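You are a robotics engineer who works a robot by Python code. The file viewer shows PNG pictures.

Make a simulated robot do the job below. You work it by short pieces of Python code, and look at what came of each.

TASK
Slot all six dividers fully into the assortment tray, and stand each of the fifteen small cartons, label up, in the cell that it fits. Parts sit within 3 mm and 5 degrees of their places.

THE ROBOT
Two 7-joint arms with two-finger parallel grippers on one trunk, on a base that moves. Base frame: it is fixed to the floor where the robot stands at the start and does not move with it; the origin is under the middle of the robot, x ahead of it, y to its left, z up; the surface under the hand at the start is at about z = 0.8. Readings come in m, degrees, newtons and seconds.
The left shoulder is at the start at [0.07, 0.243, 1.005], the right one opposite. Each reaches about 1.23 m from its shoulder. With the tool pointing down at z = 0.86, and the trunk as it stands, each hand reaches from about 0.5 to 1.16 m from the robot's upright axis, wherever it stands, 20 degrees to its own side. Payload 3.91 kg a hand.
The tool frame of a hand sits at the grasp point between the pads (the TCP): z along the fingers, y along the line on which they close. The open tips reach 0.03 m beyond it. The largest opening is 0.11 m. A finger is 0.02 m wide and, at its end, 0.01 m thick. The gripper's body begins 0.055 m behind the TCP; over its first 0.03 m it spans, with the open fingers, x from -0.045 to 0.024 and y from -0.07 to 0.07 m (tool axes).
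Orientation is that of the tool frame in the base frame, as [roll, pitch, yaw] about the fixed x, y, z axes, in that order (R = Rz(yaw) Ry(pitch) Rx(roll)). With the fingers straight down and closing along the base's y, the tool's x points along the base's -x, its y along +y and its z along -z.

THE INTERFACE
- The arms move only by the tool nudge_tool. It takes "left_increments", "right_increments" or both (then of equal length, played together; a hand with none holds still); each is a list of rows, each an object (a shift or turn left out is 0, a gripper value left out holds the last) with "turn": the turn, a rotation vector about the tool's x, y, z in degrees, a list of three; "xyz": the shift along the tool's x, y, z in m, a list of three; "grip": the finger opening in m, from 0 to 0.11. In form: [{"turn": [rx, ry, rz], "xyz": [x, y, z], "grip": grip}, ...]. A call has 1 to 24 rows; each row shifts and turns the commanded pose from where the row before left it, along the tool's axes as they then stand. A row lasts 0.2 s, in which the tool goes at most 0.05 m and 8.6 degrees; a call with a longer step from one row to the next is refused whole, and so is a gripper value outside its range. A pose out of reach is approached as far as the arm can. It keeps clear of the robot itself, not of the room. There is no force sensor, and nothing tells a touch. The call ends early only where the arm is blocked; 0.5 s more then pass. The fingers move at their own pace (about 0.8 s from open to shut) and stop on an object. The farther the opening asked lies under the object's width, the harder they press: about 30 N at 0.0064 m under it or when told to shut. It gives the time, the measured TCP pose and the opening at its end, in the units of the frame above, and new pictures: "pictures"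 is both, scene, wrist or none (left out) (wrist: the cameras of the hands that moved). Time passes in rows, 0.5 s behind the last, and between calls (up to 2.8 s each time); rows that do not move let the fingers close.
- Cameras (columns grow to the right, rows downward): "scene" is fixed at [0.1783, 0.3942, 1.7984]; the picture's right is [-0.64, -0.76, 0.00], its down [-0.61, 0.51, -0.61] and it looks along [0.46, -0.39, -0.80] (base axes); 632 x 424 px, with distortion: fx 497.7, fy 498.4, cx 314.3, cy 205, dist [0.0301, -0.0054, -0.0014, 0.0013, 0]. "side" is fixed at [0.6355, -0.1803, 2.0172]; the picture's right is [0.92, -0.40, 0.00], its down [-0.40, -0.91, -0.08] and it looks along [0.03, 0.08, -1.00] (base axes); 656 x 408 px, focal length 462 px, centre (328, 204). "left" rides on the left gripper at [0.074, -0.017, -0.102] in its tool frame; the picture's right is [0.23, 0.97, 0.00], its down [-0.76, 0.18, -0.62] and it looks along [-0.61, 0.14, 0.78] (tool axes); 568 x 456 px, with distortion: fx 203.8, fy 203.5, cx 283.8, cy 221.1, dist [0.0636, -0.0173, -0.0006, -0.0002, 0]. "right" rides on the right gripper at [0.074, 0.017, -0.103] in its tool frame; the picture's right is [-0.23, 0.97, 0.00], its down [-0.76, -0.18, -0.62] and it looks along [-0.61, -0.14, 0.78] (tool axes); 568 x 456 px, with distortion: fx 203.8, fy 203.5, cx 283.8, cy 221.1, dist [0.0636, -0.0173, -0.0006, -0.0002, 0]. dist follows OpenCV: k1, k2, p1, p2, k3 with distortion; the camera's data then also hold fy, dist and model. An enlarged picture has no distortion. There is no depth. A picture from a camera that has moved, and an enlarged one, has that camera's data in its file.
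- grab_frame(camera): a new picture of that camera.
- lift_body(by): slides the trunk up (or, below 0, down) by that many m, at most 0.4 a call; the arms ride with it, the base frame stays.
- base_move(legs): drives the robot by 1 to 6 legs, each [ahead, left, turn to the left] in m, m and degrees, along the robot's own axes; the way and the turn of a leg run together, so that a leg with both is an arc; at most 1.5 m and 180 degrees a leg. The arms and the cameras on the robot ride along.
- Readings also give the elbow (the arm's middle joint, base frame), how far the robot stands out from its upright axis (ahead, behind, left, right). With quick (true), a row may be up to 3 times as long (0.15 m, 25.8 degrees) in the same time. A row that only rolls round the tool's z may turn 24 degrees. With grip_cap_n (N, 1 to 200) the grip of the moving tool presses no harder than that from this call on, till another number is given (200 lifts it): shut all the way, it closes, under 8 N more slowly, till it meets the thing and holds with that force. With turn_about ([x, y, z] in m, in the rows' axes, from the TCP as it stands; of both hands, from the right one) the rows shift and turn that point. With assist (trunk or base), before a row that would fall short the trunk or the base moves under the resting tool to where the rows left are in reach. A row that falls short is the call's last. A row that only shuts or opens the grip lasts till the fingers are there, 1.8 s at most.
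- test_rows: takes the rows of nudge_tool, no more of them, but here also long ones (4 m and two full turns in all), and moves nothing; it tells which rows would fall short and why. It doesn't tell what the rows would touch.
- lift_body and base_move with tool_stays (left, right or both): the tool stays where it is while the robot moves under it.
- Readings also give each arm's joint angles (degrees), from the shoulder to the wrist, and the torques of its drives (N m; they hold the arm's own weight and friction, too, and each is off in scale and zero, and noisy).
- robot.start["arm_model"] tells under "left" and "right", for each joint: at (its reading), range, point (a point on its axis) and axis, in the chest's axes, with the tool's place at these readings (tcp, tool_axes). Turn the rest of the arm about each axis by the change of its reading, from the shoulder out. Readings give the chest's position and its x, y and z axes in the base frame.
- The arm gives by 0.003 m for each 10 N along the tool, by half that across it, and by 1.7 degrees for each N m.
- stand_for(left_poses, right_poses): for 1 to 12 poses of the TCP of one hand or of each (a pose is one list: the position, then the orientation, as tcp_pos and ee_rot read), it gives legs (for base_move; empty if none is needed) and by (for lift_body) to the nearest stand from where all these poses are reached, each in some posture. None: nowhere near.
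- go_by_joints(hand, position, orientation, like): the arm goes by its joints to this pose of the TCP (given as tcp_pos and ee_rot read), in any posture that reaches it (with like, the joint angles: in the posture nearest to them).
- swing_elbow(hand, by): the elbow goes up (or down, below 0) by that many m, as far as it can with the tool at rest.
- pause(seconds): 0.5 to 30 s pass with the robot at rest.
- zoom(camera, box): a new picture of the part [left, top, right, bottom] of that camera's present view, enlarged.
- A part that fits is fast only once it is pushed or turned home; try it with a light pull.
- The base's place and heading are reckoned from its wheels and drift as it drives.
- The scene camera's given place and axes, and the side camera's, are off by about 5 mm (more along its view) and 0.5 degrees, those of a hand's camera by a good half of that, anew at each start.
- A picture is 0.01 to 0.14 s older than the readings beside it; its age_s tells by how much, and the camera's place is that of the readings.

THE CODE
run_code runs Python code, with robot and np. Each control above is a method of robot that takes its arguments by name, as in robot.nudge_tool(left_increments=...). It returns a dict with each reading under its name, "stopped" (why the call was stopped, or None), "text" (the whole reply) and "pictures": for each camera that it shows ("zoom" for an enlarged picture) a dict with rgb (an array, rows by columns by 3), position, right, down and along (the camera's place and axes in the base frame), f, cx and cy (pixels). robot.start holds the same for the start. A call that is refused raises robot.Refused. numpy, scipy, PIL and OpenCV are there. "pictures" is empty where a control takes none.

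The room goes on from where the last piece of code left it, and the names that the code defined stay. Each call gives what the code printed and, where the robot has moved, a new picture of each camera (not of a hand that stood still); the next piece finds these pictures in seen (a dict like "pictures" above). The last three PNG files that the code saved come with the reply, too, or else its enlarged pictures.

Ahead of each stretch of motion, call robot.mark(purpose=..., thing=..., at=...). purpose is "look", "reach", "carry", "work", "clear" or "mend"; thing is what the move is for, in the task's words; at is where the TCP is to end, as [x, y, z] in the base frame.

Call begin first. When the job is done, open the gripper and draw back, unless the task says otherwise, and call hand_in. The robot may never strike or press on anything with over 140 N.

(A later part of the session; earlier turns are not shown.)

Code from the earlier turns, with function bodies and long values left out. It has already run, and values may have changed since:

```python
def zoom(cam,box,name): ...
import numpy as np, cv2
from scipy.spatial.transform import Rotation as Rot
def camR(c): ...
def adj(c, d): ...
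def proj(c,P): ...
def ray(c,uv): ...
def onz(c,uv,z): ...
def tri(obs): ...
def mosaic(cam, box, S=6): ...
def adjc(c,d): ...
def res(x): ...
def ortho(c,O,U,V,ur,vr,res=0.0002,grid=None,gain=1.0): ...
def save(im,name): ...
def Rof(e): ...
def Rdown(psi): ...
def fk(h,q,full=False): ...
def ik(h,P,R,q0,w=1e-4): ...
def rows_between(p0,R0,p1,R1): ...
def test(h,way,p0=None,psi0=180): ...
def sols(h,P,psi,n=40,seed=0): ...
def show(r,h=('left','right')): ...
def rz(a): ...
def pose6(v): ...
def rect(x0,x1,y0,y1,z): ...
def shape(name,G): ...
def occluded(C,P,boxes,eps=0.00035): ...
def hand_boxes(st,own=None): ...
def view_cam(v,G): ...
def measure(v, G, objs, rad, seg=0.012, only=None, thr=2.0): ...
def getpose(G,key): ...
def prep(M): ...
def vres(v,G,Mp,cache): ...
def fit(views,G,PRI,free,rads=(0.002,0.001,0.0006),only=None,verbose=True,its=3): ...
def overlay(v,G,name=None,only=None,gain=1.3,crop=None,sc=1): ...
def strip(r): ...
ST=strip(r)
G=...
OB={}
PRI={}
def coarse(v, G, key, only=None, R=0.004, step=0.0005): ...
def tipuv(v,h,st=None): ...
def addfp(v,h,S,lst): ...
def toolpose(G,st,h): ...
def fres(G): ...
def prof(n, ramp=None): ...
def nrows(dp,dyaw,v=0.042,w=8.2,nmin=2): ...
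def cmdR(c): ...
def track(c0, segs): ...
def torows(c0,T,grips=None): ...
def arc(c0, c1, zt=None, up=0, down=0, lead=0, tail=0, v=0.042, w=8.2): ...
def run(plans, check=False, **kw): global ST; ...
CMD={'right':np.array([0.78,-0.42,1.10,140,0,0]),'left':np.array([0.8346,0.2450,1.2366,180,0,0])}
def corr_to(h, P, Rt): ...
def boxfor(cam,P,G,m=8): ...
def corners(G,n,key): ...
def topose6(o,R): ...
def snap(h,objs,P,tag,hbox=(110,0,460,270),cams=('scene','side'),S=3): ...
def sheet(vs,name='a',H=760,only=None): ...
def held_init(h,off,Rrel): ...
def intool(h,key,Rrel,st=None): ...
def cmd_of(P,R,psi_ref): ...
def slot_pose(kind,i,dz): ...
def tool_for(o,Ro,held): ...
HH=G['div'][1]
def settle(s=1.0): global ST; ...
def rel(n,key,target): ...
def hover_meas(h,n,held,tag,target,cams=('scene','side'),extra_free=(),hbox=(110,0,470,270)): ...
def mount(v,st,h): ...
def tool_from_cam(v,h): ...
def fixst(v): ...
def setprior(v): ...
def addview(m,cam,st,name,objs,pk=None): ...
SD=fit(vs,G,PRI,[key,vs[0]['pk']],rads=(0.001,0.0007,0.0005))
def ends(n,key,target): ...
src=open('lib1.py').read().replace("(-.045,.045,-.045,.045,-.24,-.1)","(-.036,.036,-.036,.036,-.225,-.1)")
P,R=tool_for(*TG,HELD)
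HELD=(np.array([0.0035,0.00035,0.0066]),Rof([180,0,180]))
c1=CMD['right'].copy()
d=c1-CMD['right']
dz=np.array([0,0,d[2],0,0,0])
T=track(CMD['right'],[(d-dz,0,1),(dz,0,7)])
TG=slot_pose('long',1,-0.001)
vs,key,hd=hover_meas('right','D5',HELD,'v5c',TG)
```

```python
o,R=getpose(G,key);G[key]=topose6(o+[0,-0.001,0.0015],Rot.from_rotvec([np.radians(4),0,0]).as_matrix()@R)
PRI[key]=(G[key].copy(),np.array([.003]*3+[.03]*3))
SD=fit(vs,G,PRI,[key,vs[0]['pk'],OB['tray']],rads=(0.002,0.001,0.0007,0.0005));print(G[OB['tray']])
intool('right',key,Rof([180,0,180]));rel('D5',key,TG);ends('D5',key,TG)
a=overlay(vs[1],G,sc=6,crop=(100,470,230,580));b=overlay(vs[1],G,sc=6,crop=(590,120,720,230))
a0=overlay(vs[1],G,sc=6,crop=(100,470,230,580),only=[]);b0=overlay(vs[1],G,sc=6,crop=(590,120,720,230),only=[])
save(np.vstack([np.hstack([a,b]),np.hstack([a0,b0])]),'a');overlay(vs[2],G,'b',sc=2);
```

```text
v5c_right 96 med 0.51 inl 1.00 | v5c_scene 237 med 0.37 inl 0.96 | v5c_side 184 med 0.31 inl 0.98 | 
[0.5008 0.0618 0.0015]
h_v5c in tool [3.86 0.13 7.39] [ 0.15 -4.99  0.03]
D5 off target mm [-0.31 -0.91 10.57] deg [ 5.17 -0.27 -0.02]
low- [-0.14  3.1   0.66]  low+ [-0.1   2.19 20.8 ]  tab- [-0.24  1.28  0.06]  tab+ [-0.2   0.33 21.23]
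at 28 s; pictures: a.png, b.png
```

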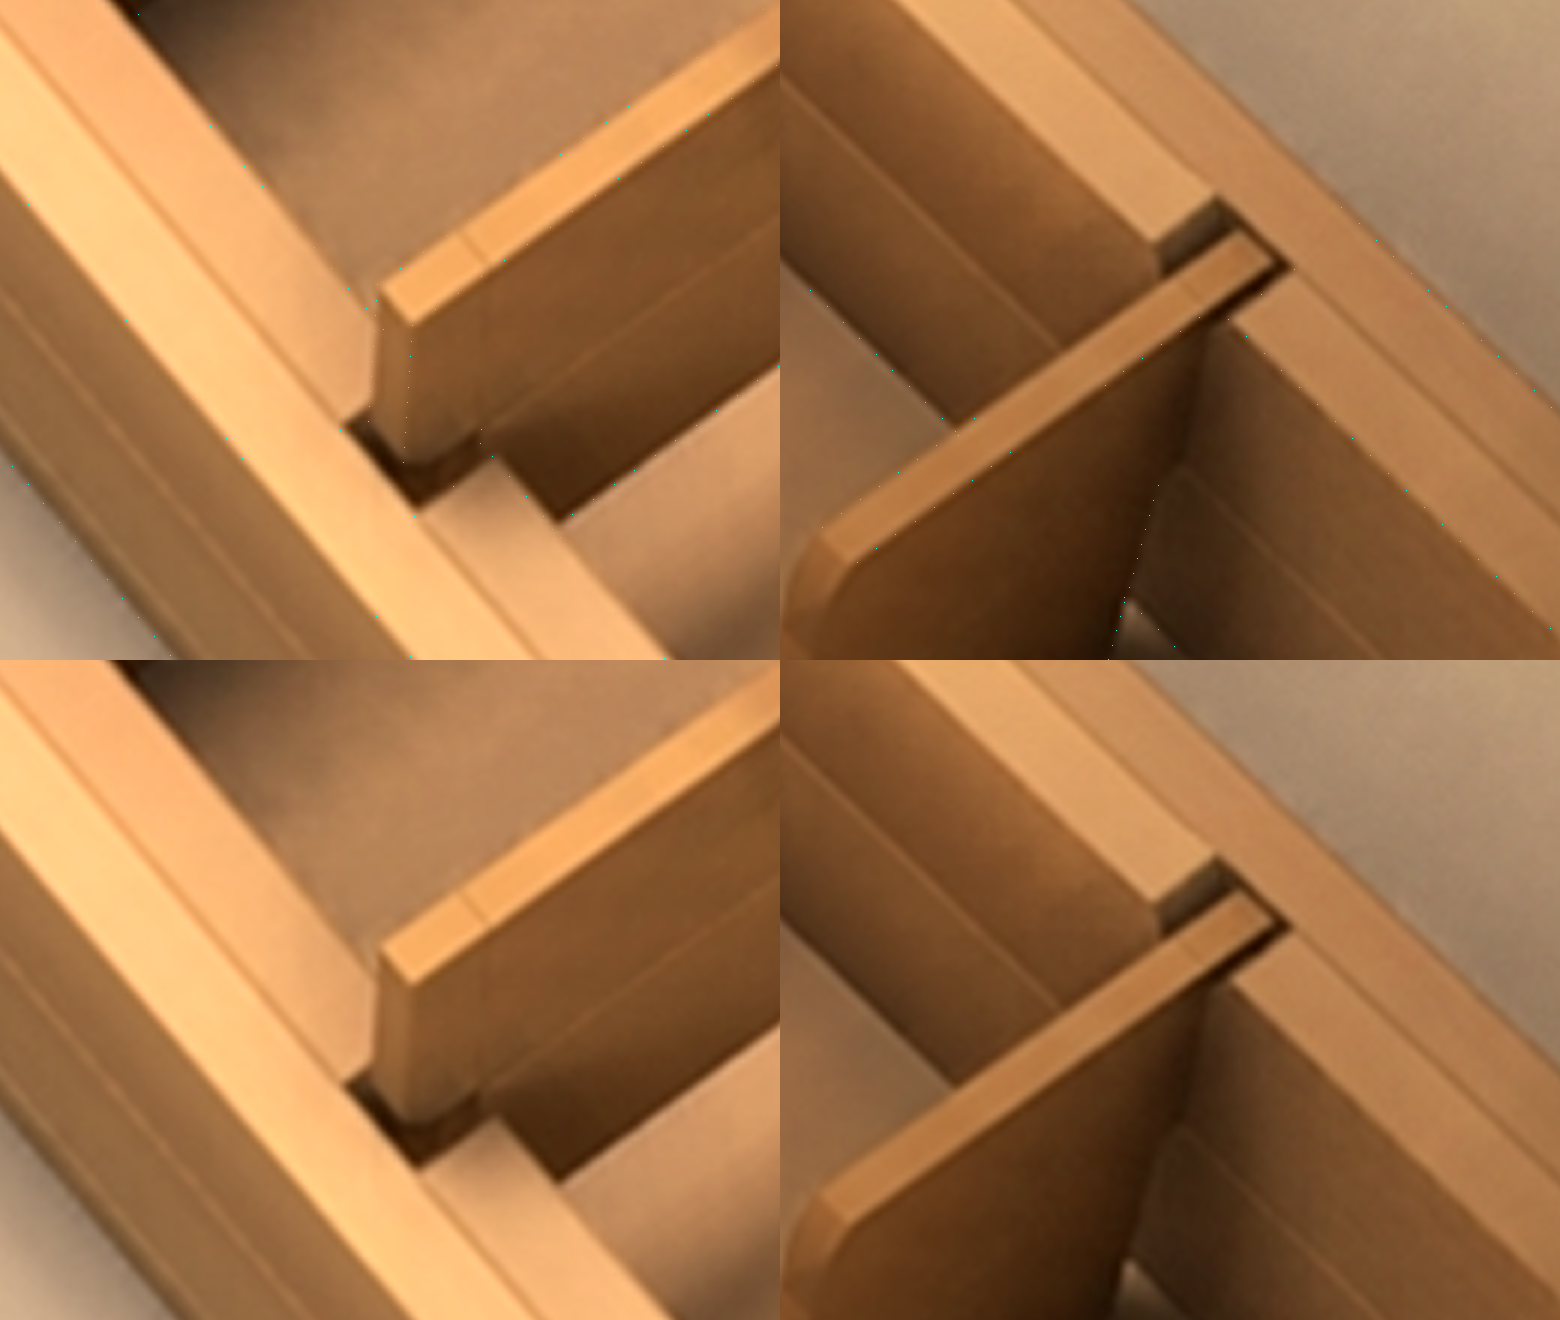

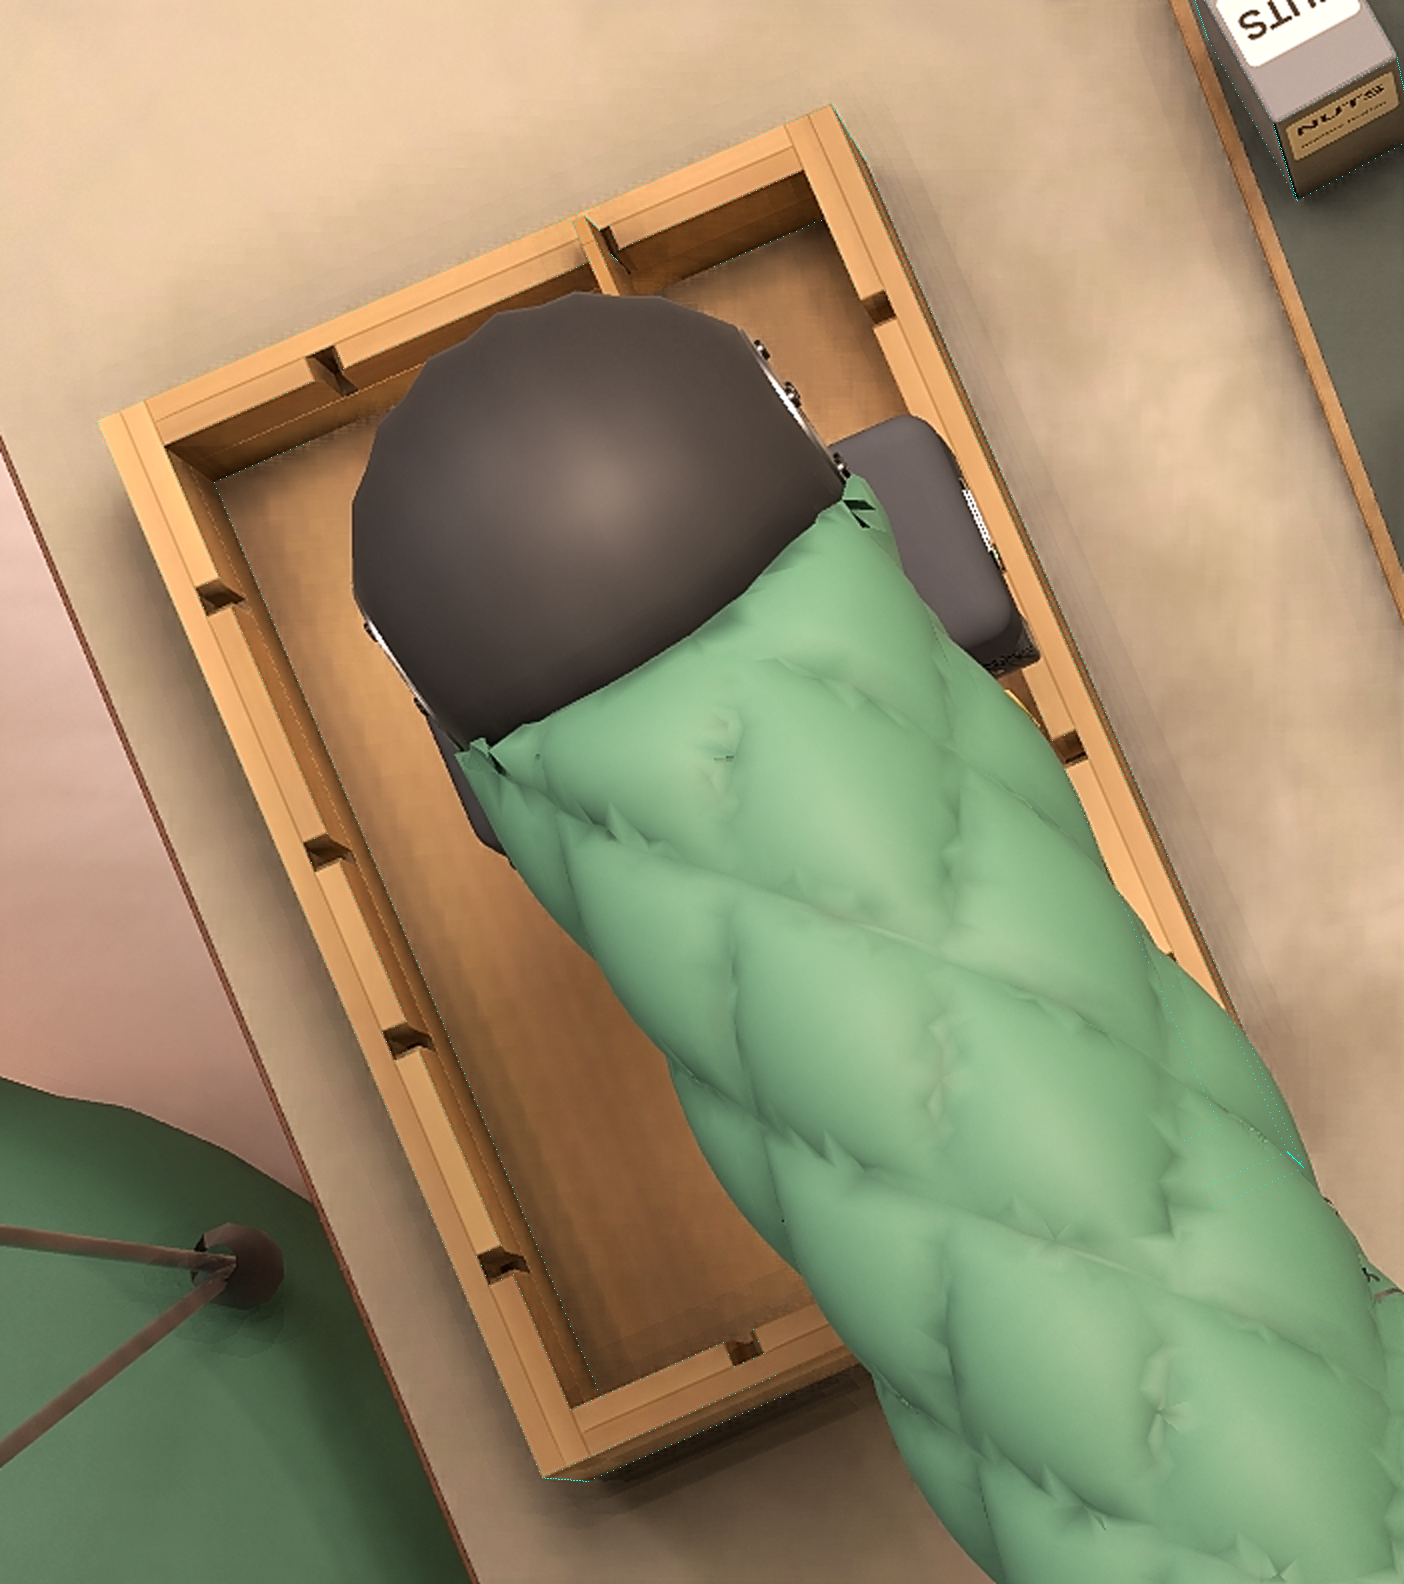

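```python
HELD=intool('right',key,Rof([180,0,180]))
TG=slot_pose('long',1,0.021)
P,R=tool_for(*TG,HELD);c1=cmd_of(P,R,270);print(CMD['right'],c1)
d=c1-CMD['right'];up=np.array([0,0,0.0125,0,0,0])
T=track(CMD['right'],[(up,0,2),(d-up,2,5)])
robot.mark(purpose='mend',thing='long divider',at=list(c1[:3]))
run({'right':(T,None)})
vs,key,hd=hover_meas('right','D5',HELD,'v5d',TG);ends('D5',key,TG)
settle(1.0)
vs,key,hd=hover_meas('right','D5',hd,'v5e',TG);ends('D5',key,TG)
overlay(vs[1],G,'b',sc=2,crop=(30,30,760,620));overlay(vs[0],G,'a');
```

```text
h_v5c in tool [3.86 0.13 7.39] [ 0.15 -4.99  0.03]
[  0.5295   0.0655   0.8536 269.8993  -0.0004   0.    ] [  0.529    0.0663   0.8775 270.1173  -0.0871   0.0024]
t 29.4 right at [0.5287, 0.0659, 0.8784] [179.8, -4.9, -89.9] open 0.0018 err mm [-0.3 -0.4  0.9] deg [ 0.09  0.05 -0.03] q [  86.   22. -100.  123.   81.  -88.   12.] elbow [ 0.59 -0.41  1.14]
v5d_right 118 med 0.57 inl 0.96 | v5d_scene 230 med 0.32 inl 0.96 | v5d_side 146 med 0.43 inl 0.97 | 
view [ 1.68 -3.71 -0.85 -0.04  0.26  0.94] sd [0.08 0.08 0.24 1.38 2.04 0.66]
true tool - cmd [-0.98  1.03 -0.11] [ 0.13 -0.06 -0.18]
h_v5d in tool [4.05 0.14 7.26] [-0.01 -0.21  0.03]
D5 off target mm [-0.99  0.88  0.02] deg [ 0.34 -0.06 -0.22]
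low- [-1.37  1.12 -0.65]  low+ [-0.52  1.11  0.68]  tab- [-1.41  1.   -0.68]  tab+ [-0.52  0.99  0.72]  
t 30.4 right err mm [-0.3 -0.4  0.9] deg [ 0.09  0.05 -0.03]
t 30.4 left err mm [ 0.   0.8 -1.1] deg [-0.   0.1  0. ]
v5e_right 119 med 0.47 inl 0.96 | v5e_scene 232 med 0.27 inl 0.95 | v5e_side 143 med 0.44 inl 0.99 | 
view [ 0.4  -1.58 -0.83 -0.02  0.02  1.14] sd [0.08 0.08 0.24 1.38 2.08 0.67]
true tool - cmd [-0.98  0.74  0.11] [ 0.08  0.06 -0.18]
h_v5e in tool [4.01 0.15 7.1 ] [-0.02  0.12  0.06]
D5 off target mm [-1.01  0.63  0.4 ] deg [ 0.18  0.08 -0.27]
low- [-1.59  0.75  0.05]  low+ [-0.54  0.74  0.74]  tab- [-1.59  0.69  0.03]  tab+ [-0.49  0.68  0.76]
at 30 s; pictures: scene, right, side, b.png, a.png
```

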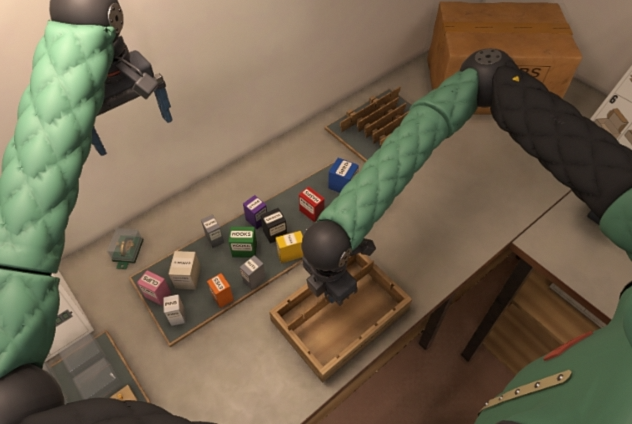

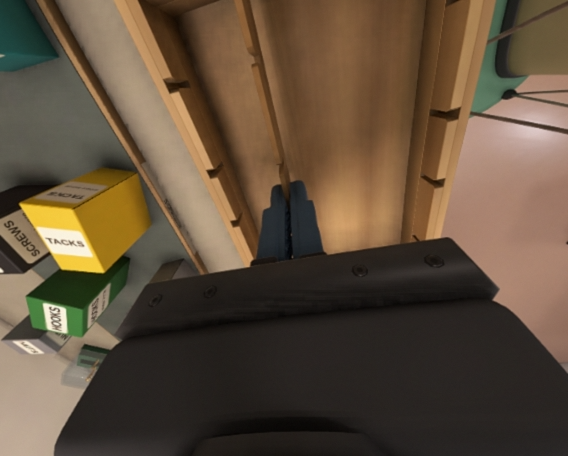

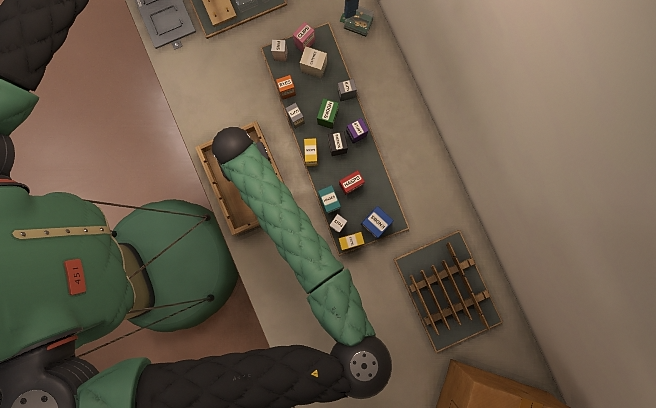

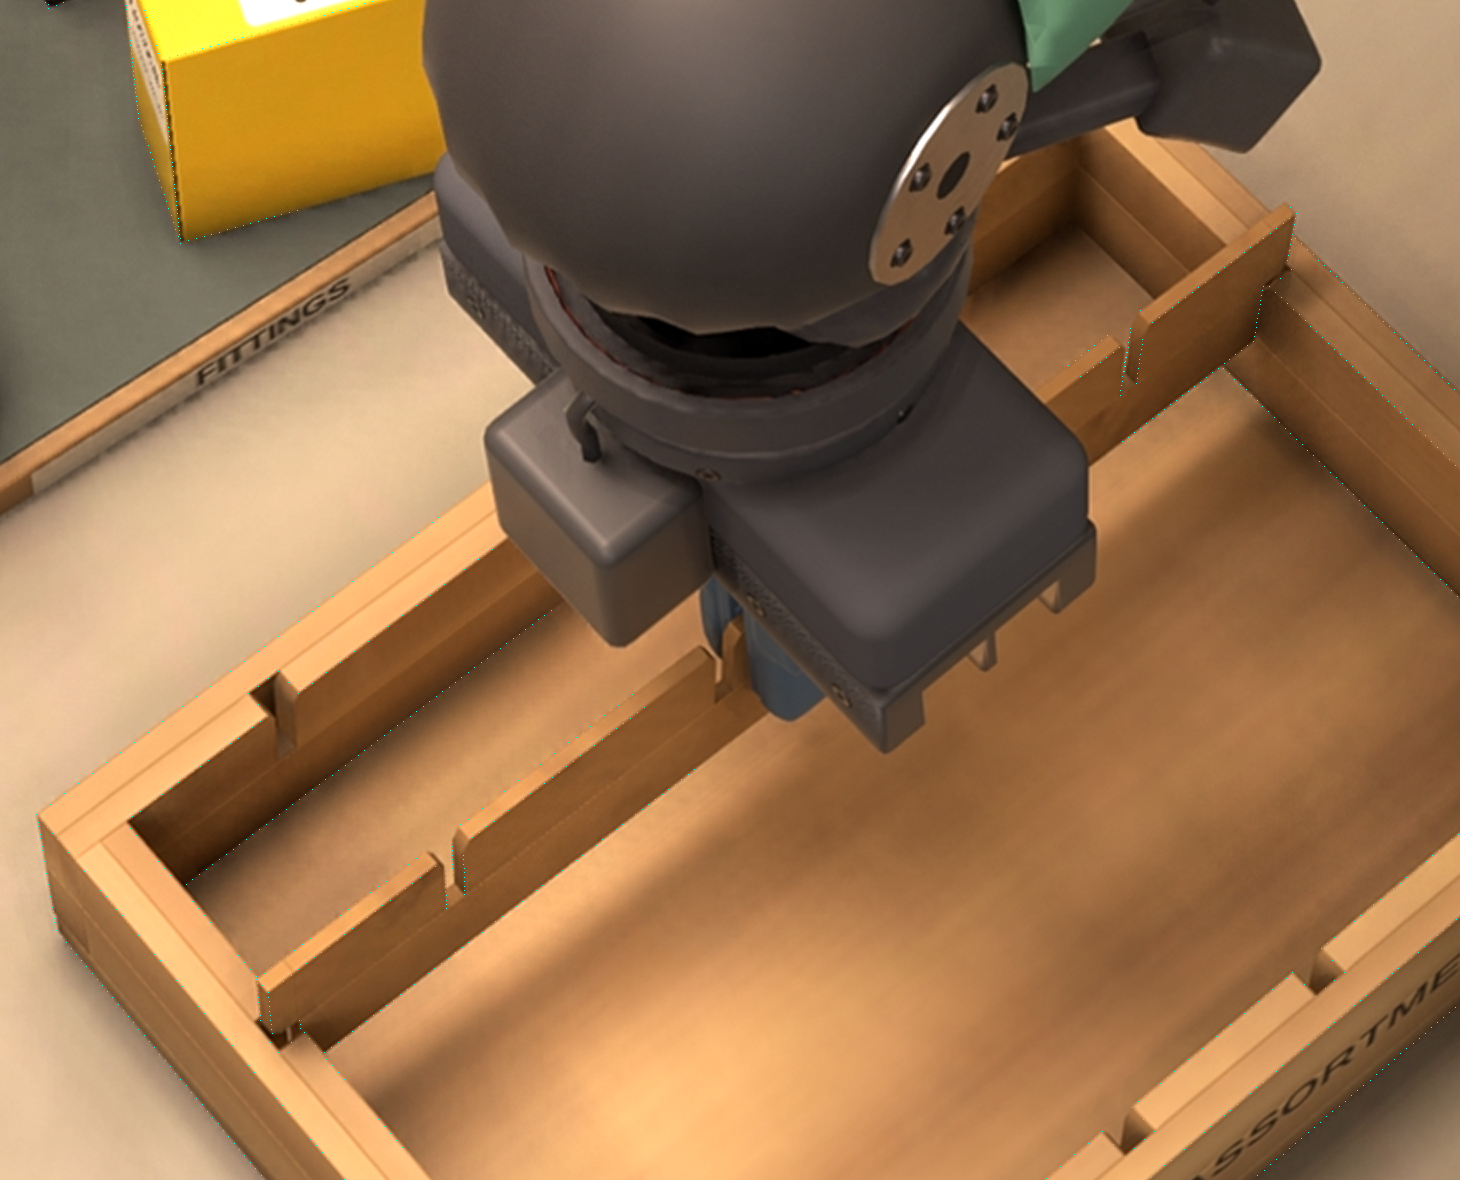

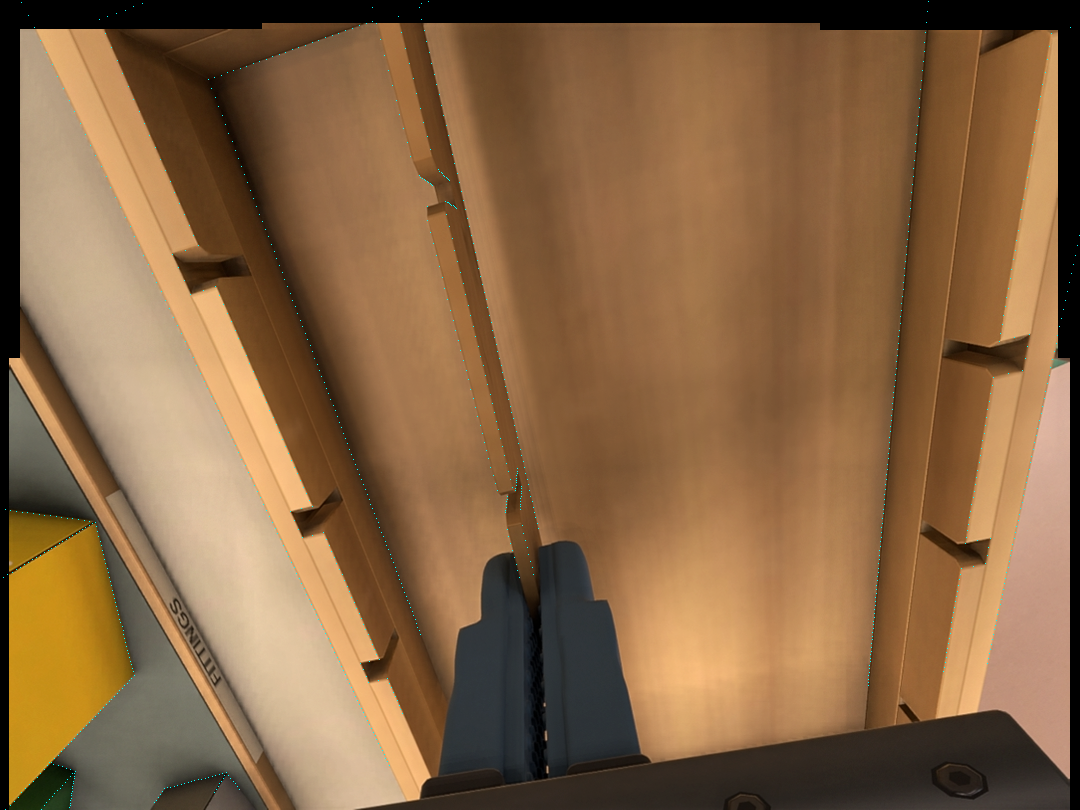

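```python
HELD=hd
T=track(CMD['right'],[([0.0005,-0.0005,0,0.08],0,2),([0,0,-0.007],0,7)])
run({'right':(T,None)})
TG=slot_pose('long',1,0.0145)
vs,key,hd=hover_meas('right','D5',HELD,'v5f',TG);ends('D5',key,TG)
overlay(vs[1],G,'b',sc=2,crop=(30,30,760,620));
```

```text
t 31.9 right at [0.5287, 0.0645, 0.8707] [179.6, -5.1, -89.6] open 0.0018 err mm [-0.8 -1.3  0.2] deg [-0.11  0.24  0.17] q [  85.   22. -100.  122.   80.  -87.   11.] elbow [ 0.58 -0.41  1.14]
v5f_right 106 med 0.39 inl 0.99 | v5f_scene 225 med 0.33 inl 0.94 | v5f_side 144 med 0.42 inl 0.99 | 
view [0.48 0.09 0.73 1.44 0.25 0.92] sd [0.08 0.08 0.27 1.45 2.49 0.75]
true tool - cmd [-0.22  0.25 -0.02] [-0.02  0.13  0.15]
h_v5f in tool [4.   0.14 7.22] [-0.01 -0.02  0.01]
D5 off target mm [ 0.27 -0.39 -0.35] deg [0.09 0.16 0.12]
low- [ 0.4  -0.33 -0.52]  low+ [-0.08 -0.33 -0.18]  tab- [ 0.47 -0.36 -0.52]  tab+ [-0.04 -0.36 -0.17]
at 32 s; pictures: scene, right, side, b.png
```

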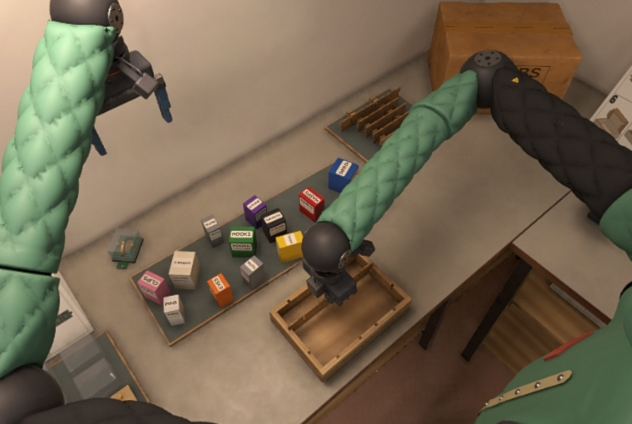

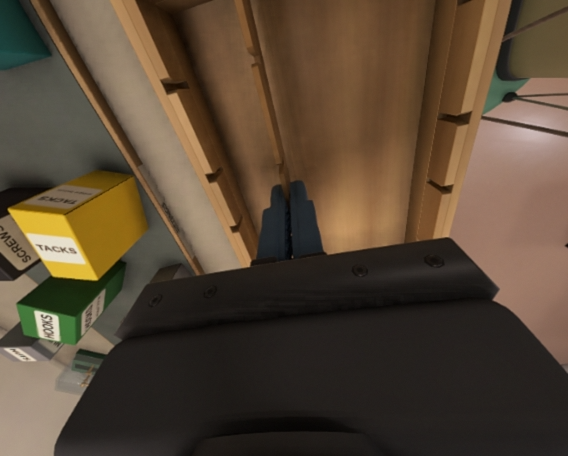

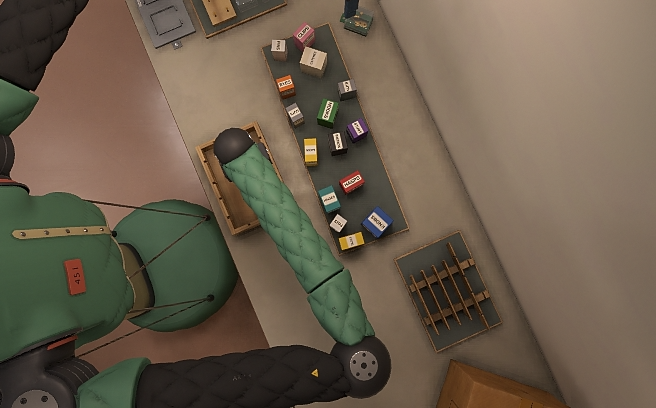

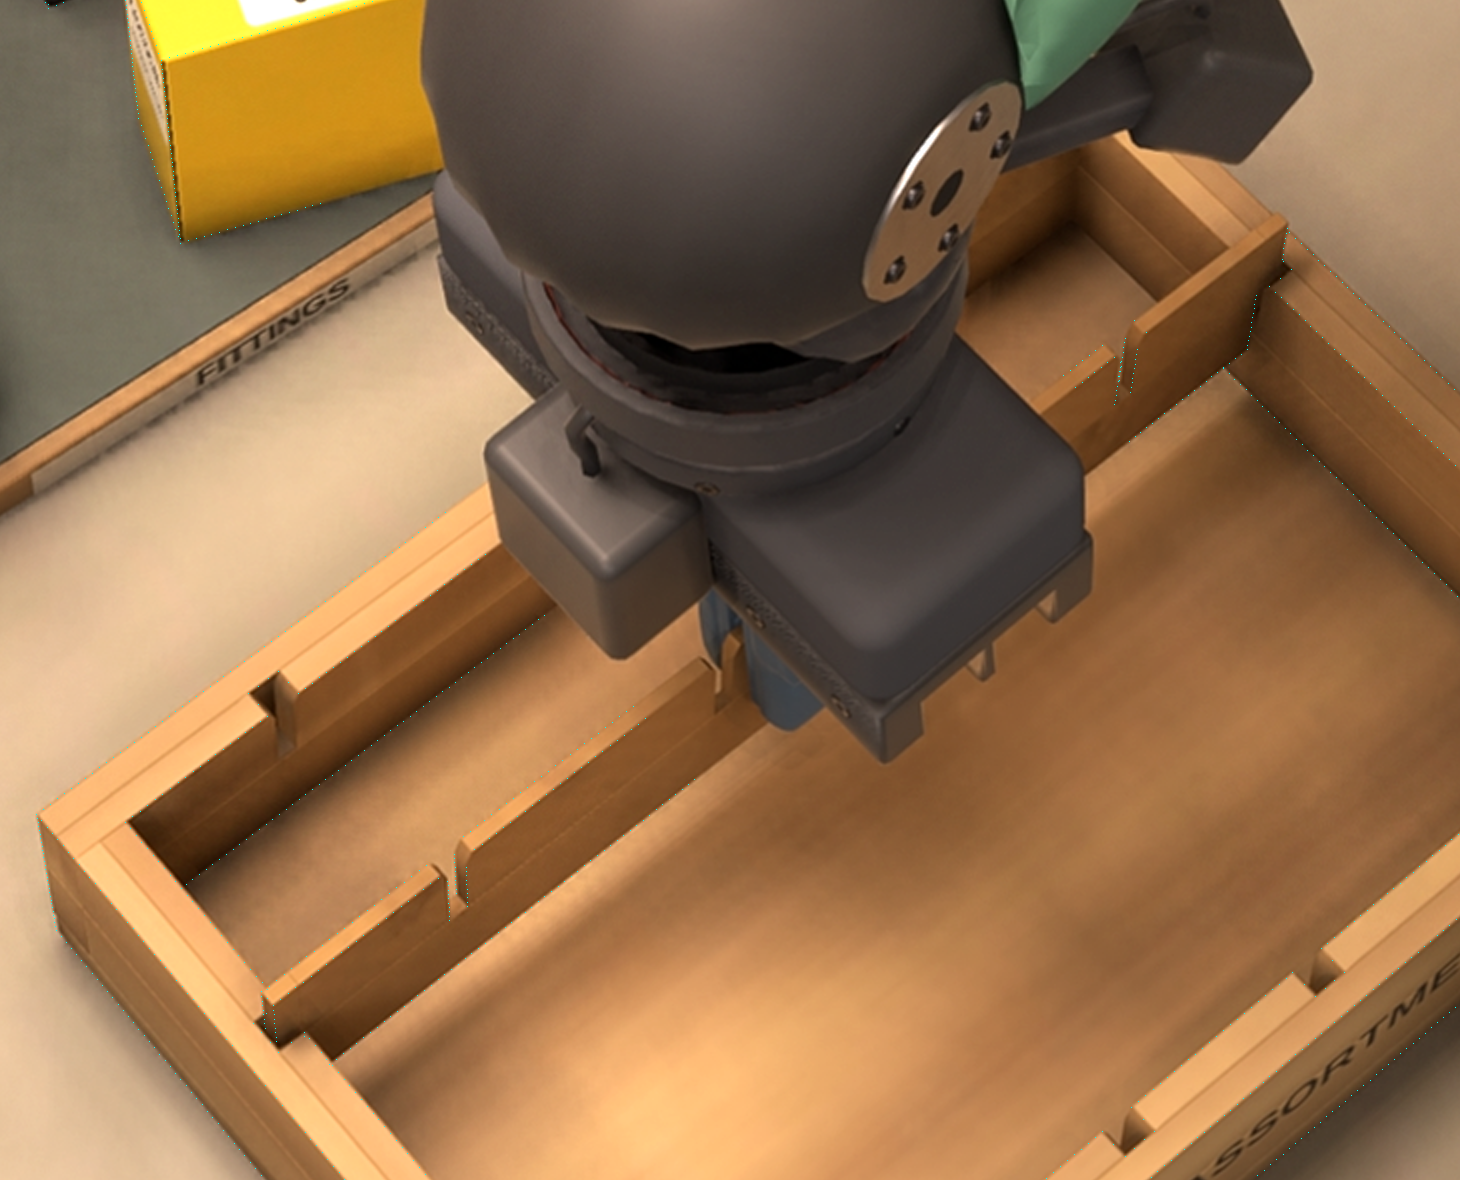

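```python
HELD=hd
T=track(CMD['right'],[([-0.0001,0.0002,-0.0172,0],0,7)])
robot.mark(purpose='work',thing='long divider',at=list(T[-1][:3]))
run({'right':(T,None)})
TG=slot_pose('long',1,-0.001)
vs,key,hd=hover_meas('right','D5',HELD,'v5g',TG);ends('D5',key,TG)
overlay(vs[1],G,'b',sc=2,crop=(30,30,760,620));
```

```text
t 33.5 right at [0.5298, 0.0652, 0.8558] [179.9, -5.1, -89.5] open 0.0018 err mm [ 0.4 -0.8  2.5] deg [-0.11 -0.06  0.3 ] q [  84.   22. -101.  122.   79.  -87.   11.] elbow [ 0.58 -0.41  1.13]
v5g_right 77 med 0.52 inl 1.00 | v5g_scene 221 med 0.38 inl 0.93 | v5g_side 146 med 0.42 inl 0.98 | 
view [-0.05  0.15  1.75  0.61 -0.13  0.53] sd [0.1  0.12 0.44 2.64 4.42 0.98]
true tool - cmd [-0.26 -0.04  2.92] [-0.06 -0.01  0.18]
h_v5g in tool [4.   0.07 7.82] [-0.11 -0.04  0.04]
D5 off target mm [ 0.22 -0.52  0.31] deg [0.1  0.13 0.11]
low- [ 0.35 -0.46  0.12]  low+ [-0.08 -0.46  0.49]  tab- [ 0.41 -0.49  0.11]  tab+ [-0.04 -0.49  0.5 ]
at 34 s; pictures: scene, right, side, b.png
```

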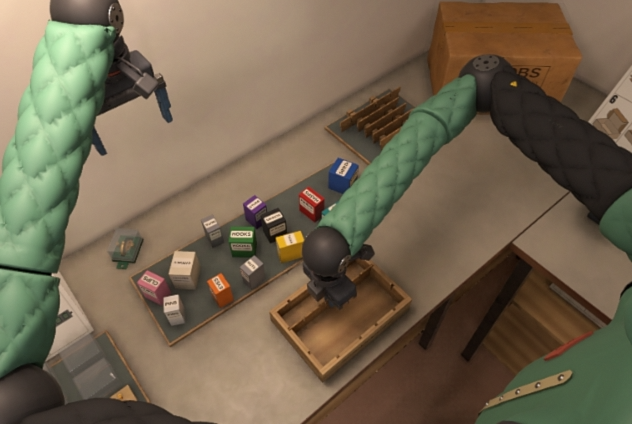

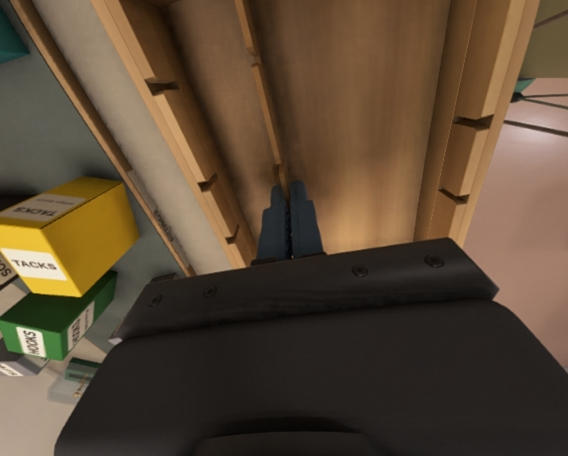

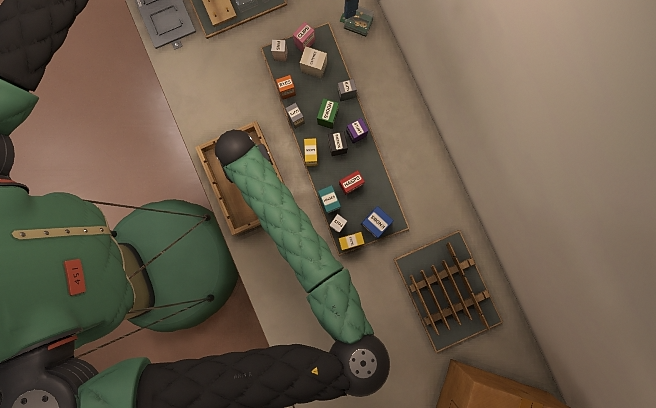

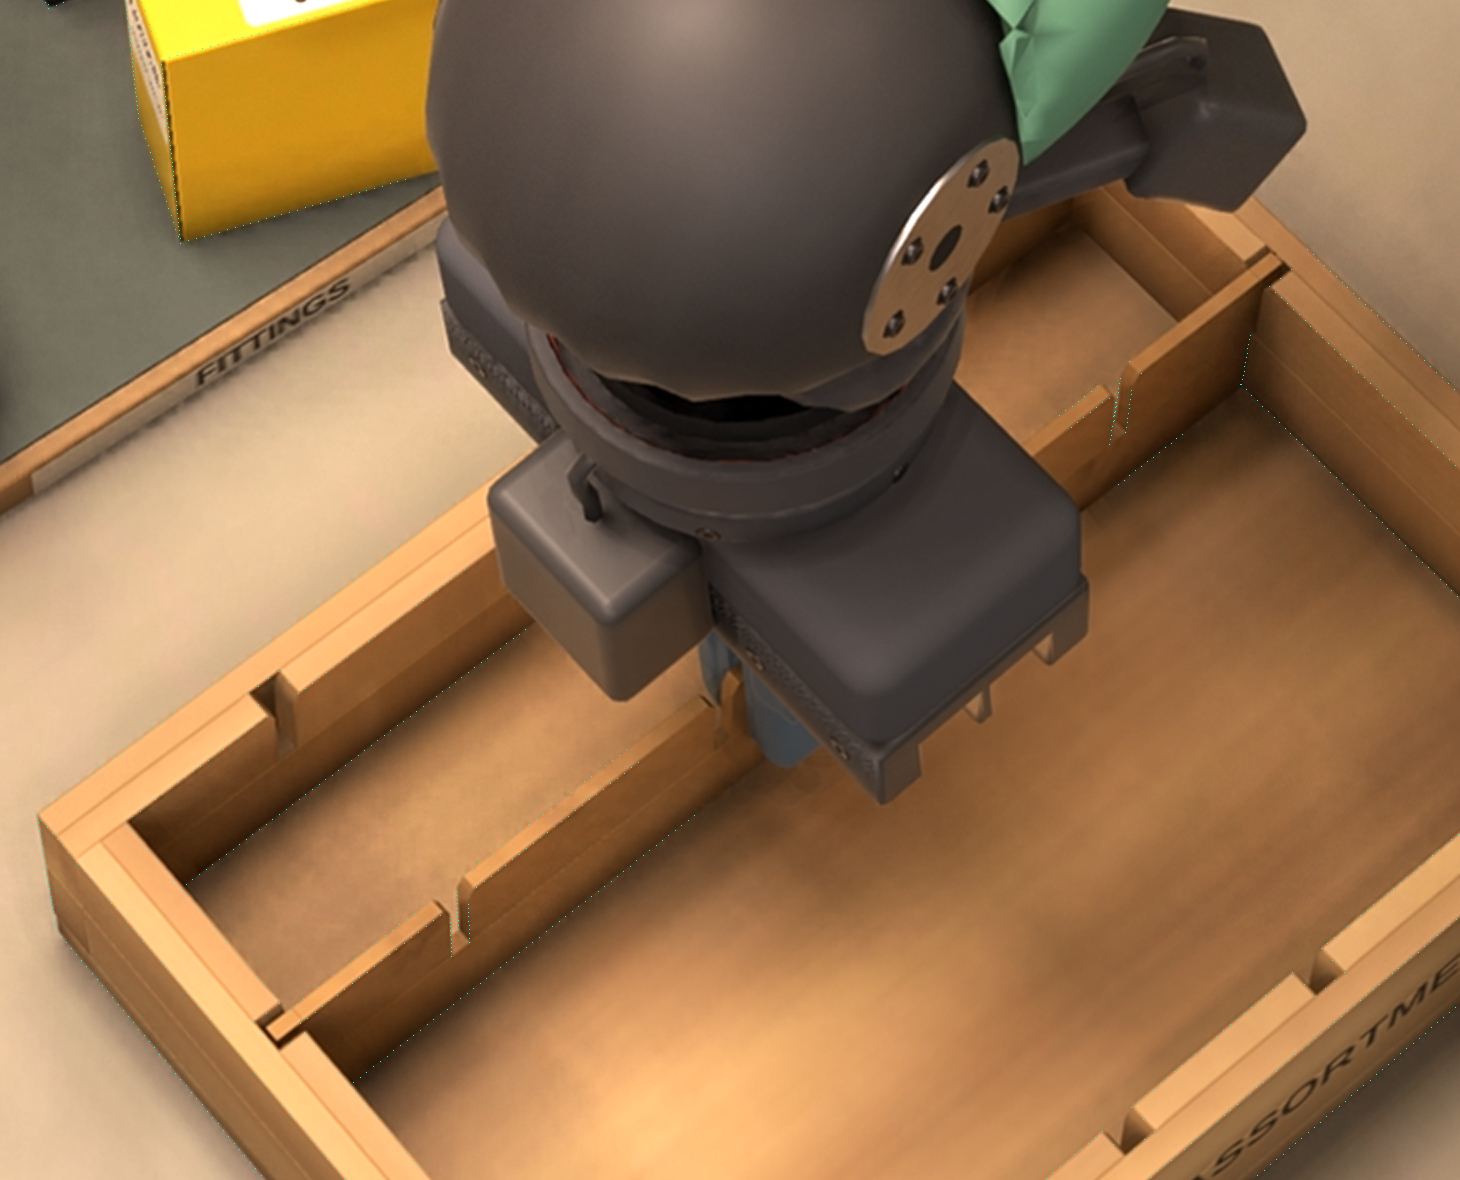

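```python
G['s5']=G[key].copy();OB['D5']='s5'
def clear(h,thing,dz,grip,n=5):
    T=track(CMD[h],[([0,0,dz],1,n)]);robot.mark(purpose='clear',thing=thing,at=list(T[-1][:3]));run({h:(T,{0:grip})})
def rack_pose(n):
    o,R=getpose(G,OB[n]);return o
# the rack's place after its small slide, in the present calibration
vr=snap(None,OB,corners(G,'rack',OB['rack']),'r1')
RK=[OB['rack']]+[OB['D%d'%i] for i in range(5)]
SD=fit(vr,G,PRI,RK,rads=(0.0012,0.0007,0.0005))
for k in RK: print(k,G[k]*1000)
clear('right','long divider',0.085,0.016)
d=G[OB['D4']];tgt=[d[0],d[1],G['z_d'][0]+0.05,np.degrees(d[2])+180]
T=arc(CMD['right'],tgt,zt=0.94,down=5,tail=0,w=8.3)
robot.mark(purpose='reach',thing='long divider',at=[d[0],d[1],0.859])
run({'right':(T,None)})
```

```text
r1_scene 222 med 0.25 inl 0.98 | r1_side 273 med 0.31 inl 0.99 | 
m:rb [ 864.0173 -414.1323    3.3969]
d:0b [  788.8397  -414.2565 -1567.0078]
d:1b [ 818.8859 -414.1116 1574.6243]
d:2b [  848.8225  -414.0438 -1567.5569]
d:3b [  878.8382  -413.9607 -1567.7224]
d:4b [  909.0355  -415.4543 -1567.2231]
t 35.3 right at [0.5306, 0.066, 0.938] [179.8, -5.2, -89.5] open 0.0161 err mm [ 1.2  0.  -0.3] deg [-0.21  0.04  0.29] q [ 90.  22. -96. 124.  87. -90.  11.] elbow [ 0.58 -0.41  1.18]
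t 41.3 right at [0.9103, -0.4154, 0.9018] [-179.8, -0.2, 90.5] open 0.0161 err mm [ 1.3  0.1 -1.3] deg [0.2 0.2 0.3] q [ 87.  49. -93.  79.  89. -84. 119.] elbow [ 0.45 -0.63  1.15]
at 41 s; pictures: scene, right, side, 319_zoom.png, 320_zoom.png, 321_zoom.png
```

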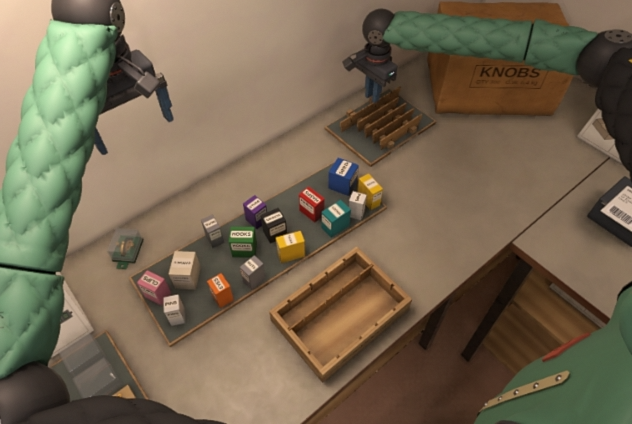

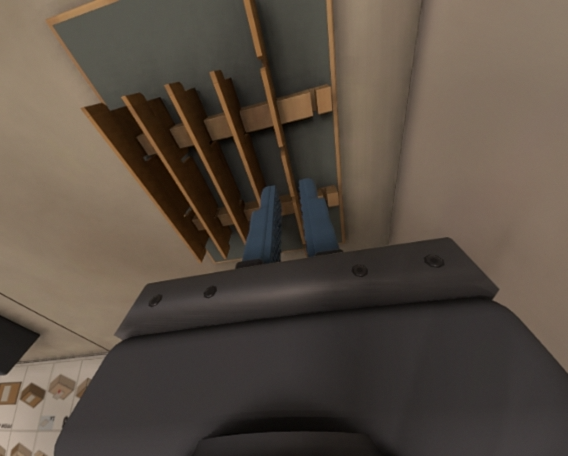

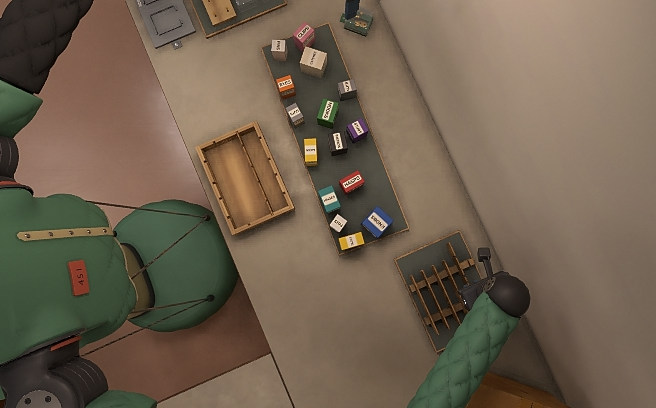

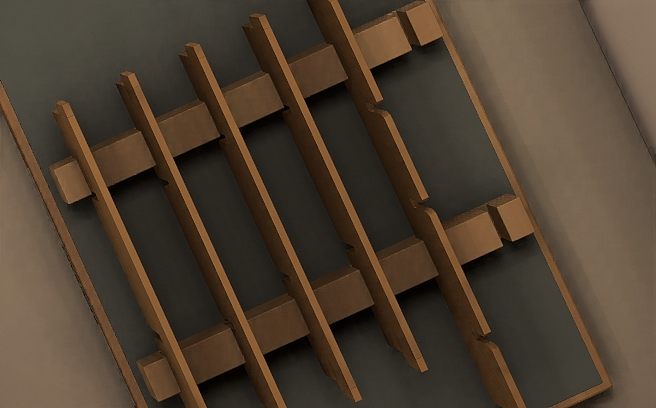

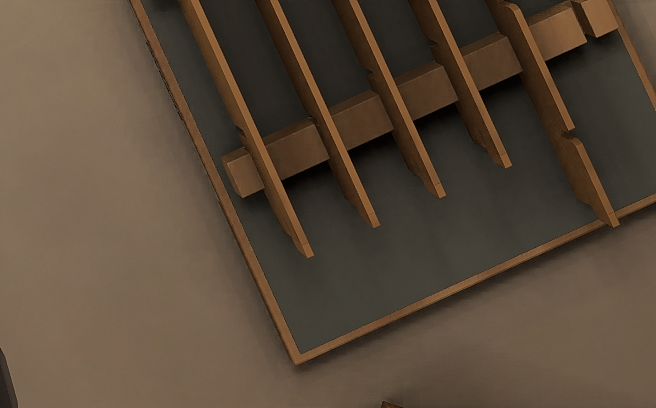

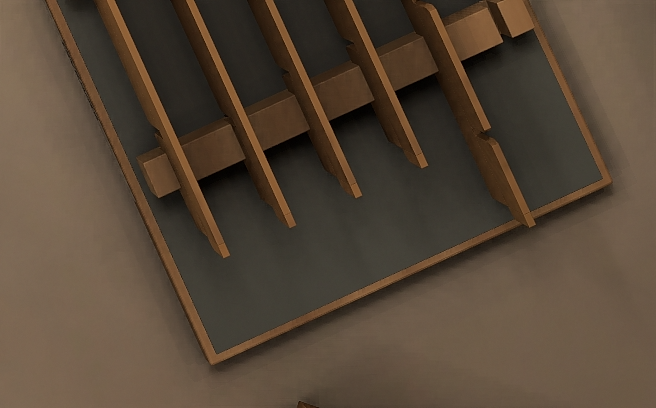

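```python
def blank(): save(np.zeros((8,8,3),np.uint8),'a')
def tray_check(tag,names):
    vt=snap(None,OB,corners(G,'tray',OB['tray']),tag);old=G[OB['tray']].copy()
    for n in names: PRI[OB[n]]=(G[OB[n]].copy(),np.array([.001]*3+[.01]*3))
    SD=fit(vt,G,PRI,[OB['tray']]+[OB[n] for n in names],rads=(0.0012,0.0007,0.0005,0.0005))
    print('tray',(G[OB['tray']]*1000).round(2),'moved',((G[OB['tray']]-old)*1000).round(2))
    for n in names: rel(n,OB[n],slot_pose(*SLOT[n],-0.001))
    return vt
SLOT={'D5':('long',1),'D4':('long',0),'D3':('short',3),'D2':('short',2),'D1':('short',1),'D0':('short',0)}
vt=tray_check('t1',['D5'])
def hand_loc(h,tag,hbox=(110,0,470,270)):
    v=addview(mosaic(h,list(hbox),3),h,ST,tag,OB);coarse(v,G,v['pk'],R=0.0015)
    fit([v],G,PRI,[v['pk']],rads=(0.001,0.0006,0.0005))
    p,R=toolpose(G,ST,h);print('view',(G[v['pk']]*1000).round(2),'true tool - cmd',((p-CMD[h][:3])*1000).round(2),np.degrees(Rot.from_matrix(R@cmdR(CMD[h]).T).as_rotvec()).round(2))
    return v
v=hand_loc('right','R_h4');EXTRA=[v]
o,Rd=getpose(G,OB['D4'])
c1=np.r_[o+[0,0,0.005],np.degrees(G[OB['D4']][2])+180,0,0]
p,R=toolpose(G,ST,'right');assert np.abs(p-CMD['right'][:3]).max()<0.003
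T=track(CMD['right'],[(c1-CMD['right'],0,5)]);T=np.vstack([T,T[-1:],T[-1:],T[-1:]])
robot.mark(purpose='reach',thing='long divider',at=list(c1[:3]))
run({'right':(T,{6:0.0})})
robot.mark(purpose='carry',thing='long divider',at=[0.465,0.062,0.854])
run({'right':(track(CMD['right'],[([0,0,0.095],0,6)]),None)})
blank()
```

```text
t1_scene 339 med 0.33 inl 0.99 | t1_side 307 med 0.25 inl 0.99 | 
tray [500.79  61.73   1.12] moved [-0.06 -0.02 -0.4 ]
D5 off target mm [ 0.1  -0.26  0.76] deg [0.01 0.07 0.13]
R_h4 172 med 0.30 inl 0.95 | 
view [ 0.41  1.25 -1.09 -0.29 -0.96  1.19] true tool - cmd [ 0.06 -0.28 -0.64] [0.07 0.22 0.25]
t 43.3 right at [0.9118, -0.4139, 0.8579] [179.9, 0.2, 90.5] open 0.0024 err mm [ 2.8  1.6 -0.2] deg [-0.2 -0.1  0.3] q [ 84.  49. -93.  78.  87. -81. 119.] elbow [ 0.45 -0.63  1.14]
t 45.0 right at [0.9099, -0.4144, 0.9524] [179.9, 0.2, 90.5] open 0.0024 err mm [ 0.9  1.1 -0.7] deg [-0.2 -0.1  0.3] q [ 88.  50. -91.  80.  89. -87. 120.] elbow [ 0.44 -0.63  1.18]
at 45 s; pictures: scene, right, side, a.png
```

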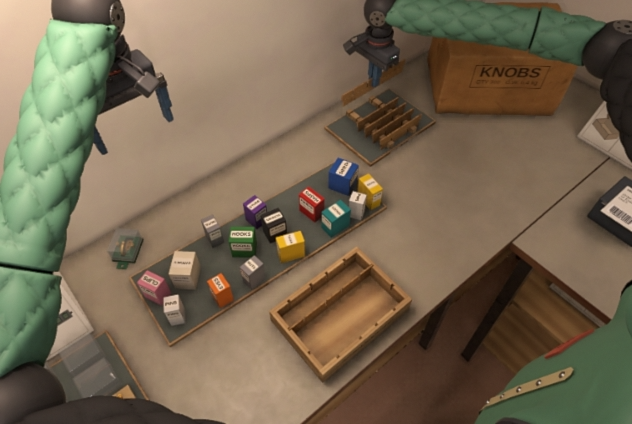

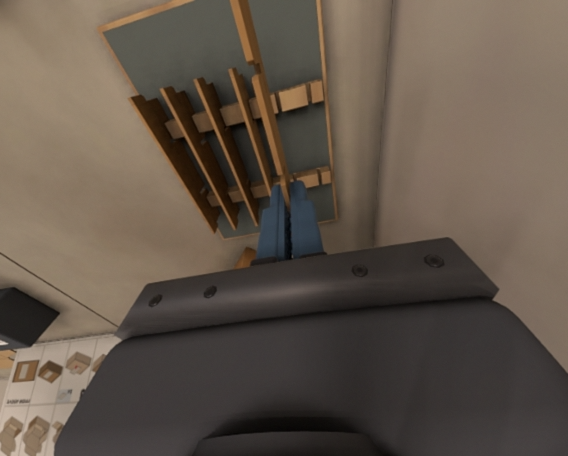

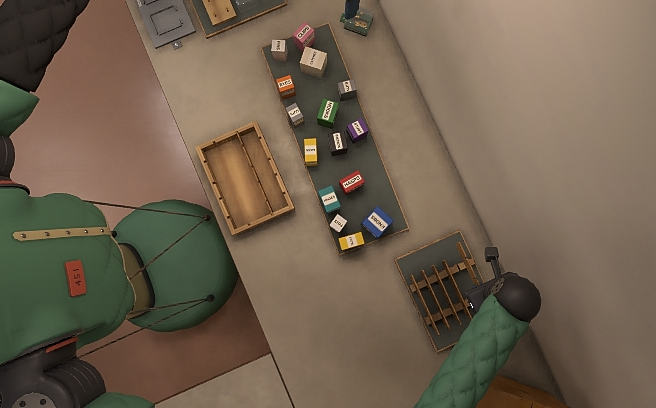

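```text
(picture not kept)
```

```python
def held_meas(h,n,held,tag,free_rack=True):
    key='h_'+tag;G[key]=held_init(h,*held);ob=dict(OB);ob[n]=key
    vs=snap(h,ob,np.vstack([corners(G,n,key),corners(G,'rack',OB['rack'])]),tag,cams=('scene','side'))
    G[key]=held_init(h,*held);PRI[key]=(G[key].copy(),np.array([.0015]*3+[.01]*3))
    RK=[OB[k] for k in OB if k!=n and (k=='rack' or (k[0]=='D' and OB[k][0]=='d'))]
    old=G[OB['rack']].copy()
    SD=fit(vs,G,PRI,[key,vs[0]['pk']]+RK,rads=(0.0012,0.0008,0.0006,0.0005))
    print('rack moved',((G[OB['rack']]-old)*1000).round(2),'view',(G[vs[0]['pk']]*1000).round(2))
    return vs,intool(h,key,held[1])
RREL=Rof([180,0,180])
vs,HELD=held_meas('right','D4',(np.array([0,0.0002,0.005]),RREL),'l4')
overlay(vs[0],G,'a',crop=(250,0,800,700));
```

```text
l4_right 185 med 0.26 inl 1.00 | l4_scene 247 med 0.24 inl 1.00 | l4_side 221 med 0.34 inl 0.98 | 
rack moved [ 0.96 -0.04  1.91] view [ 0.88  0.85  0.21  0.49 -0.99  0.4 ]
h_l4 in tool [-1.03  0.09  5.17] [-0.04  0.25  0.07]
at 45 s; pictures: a.png
```

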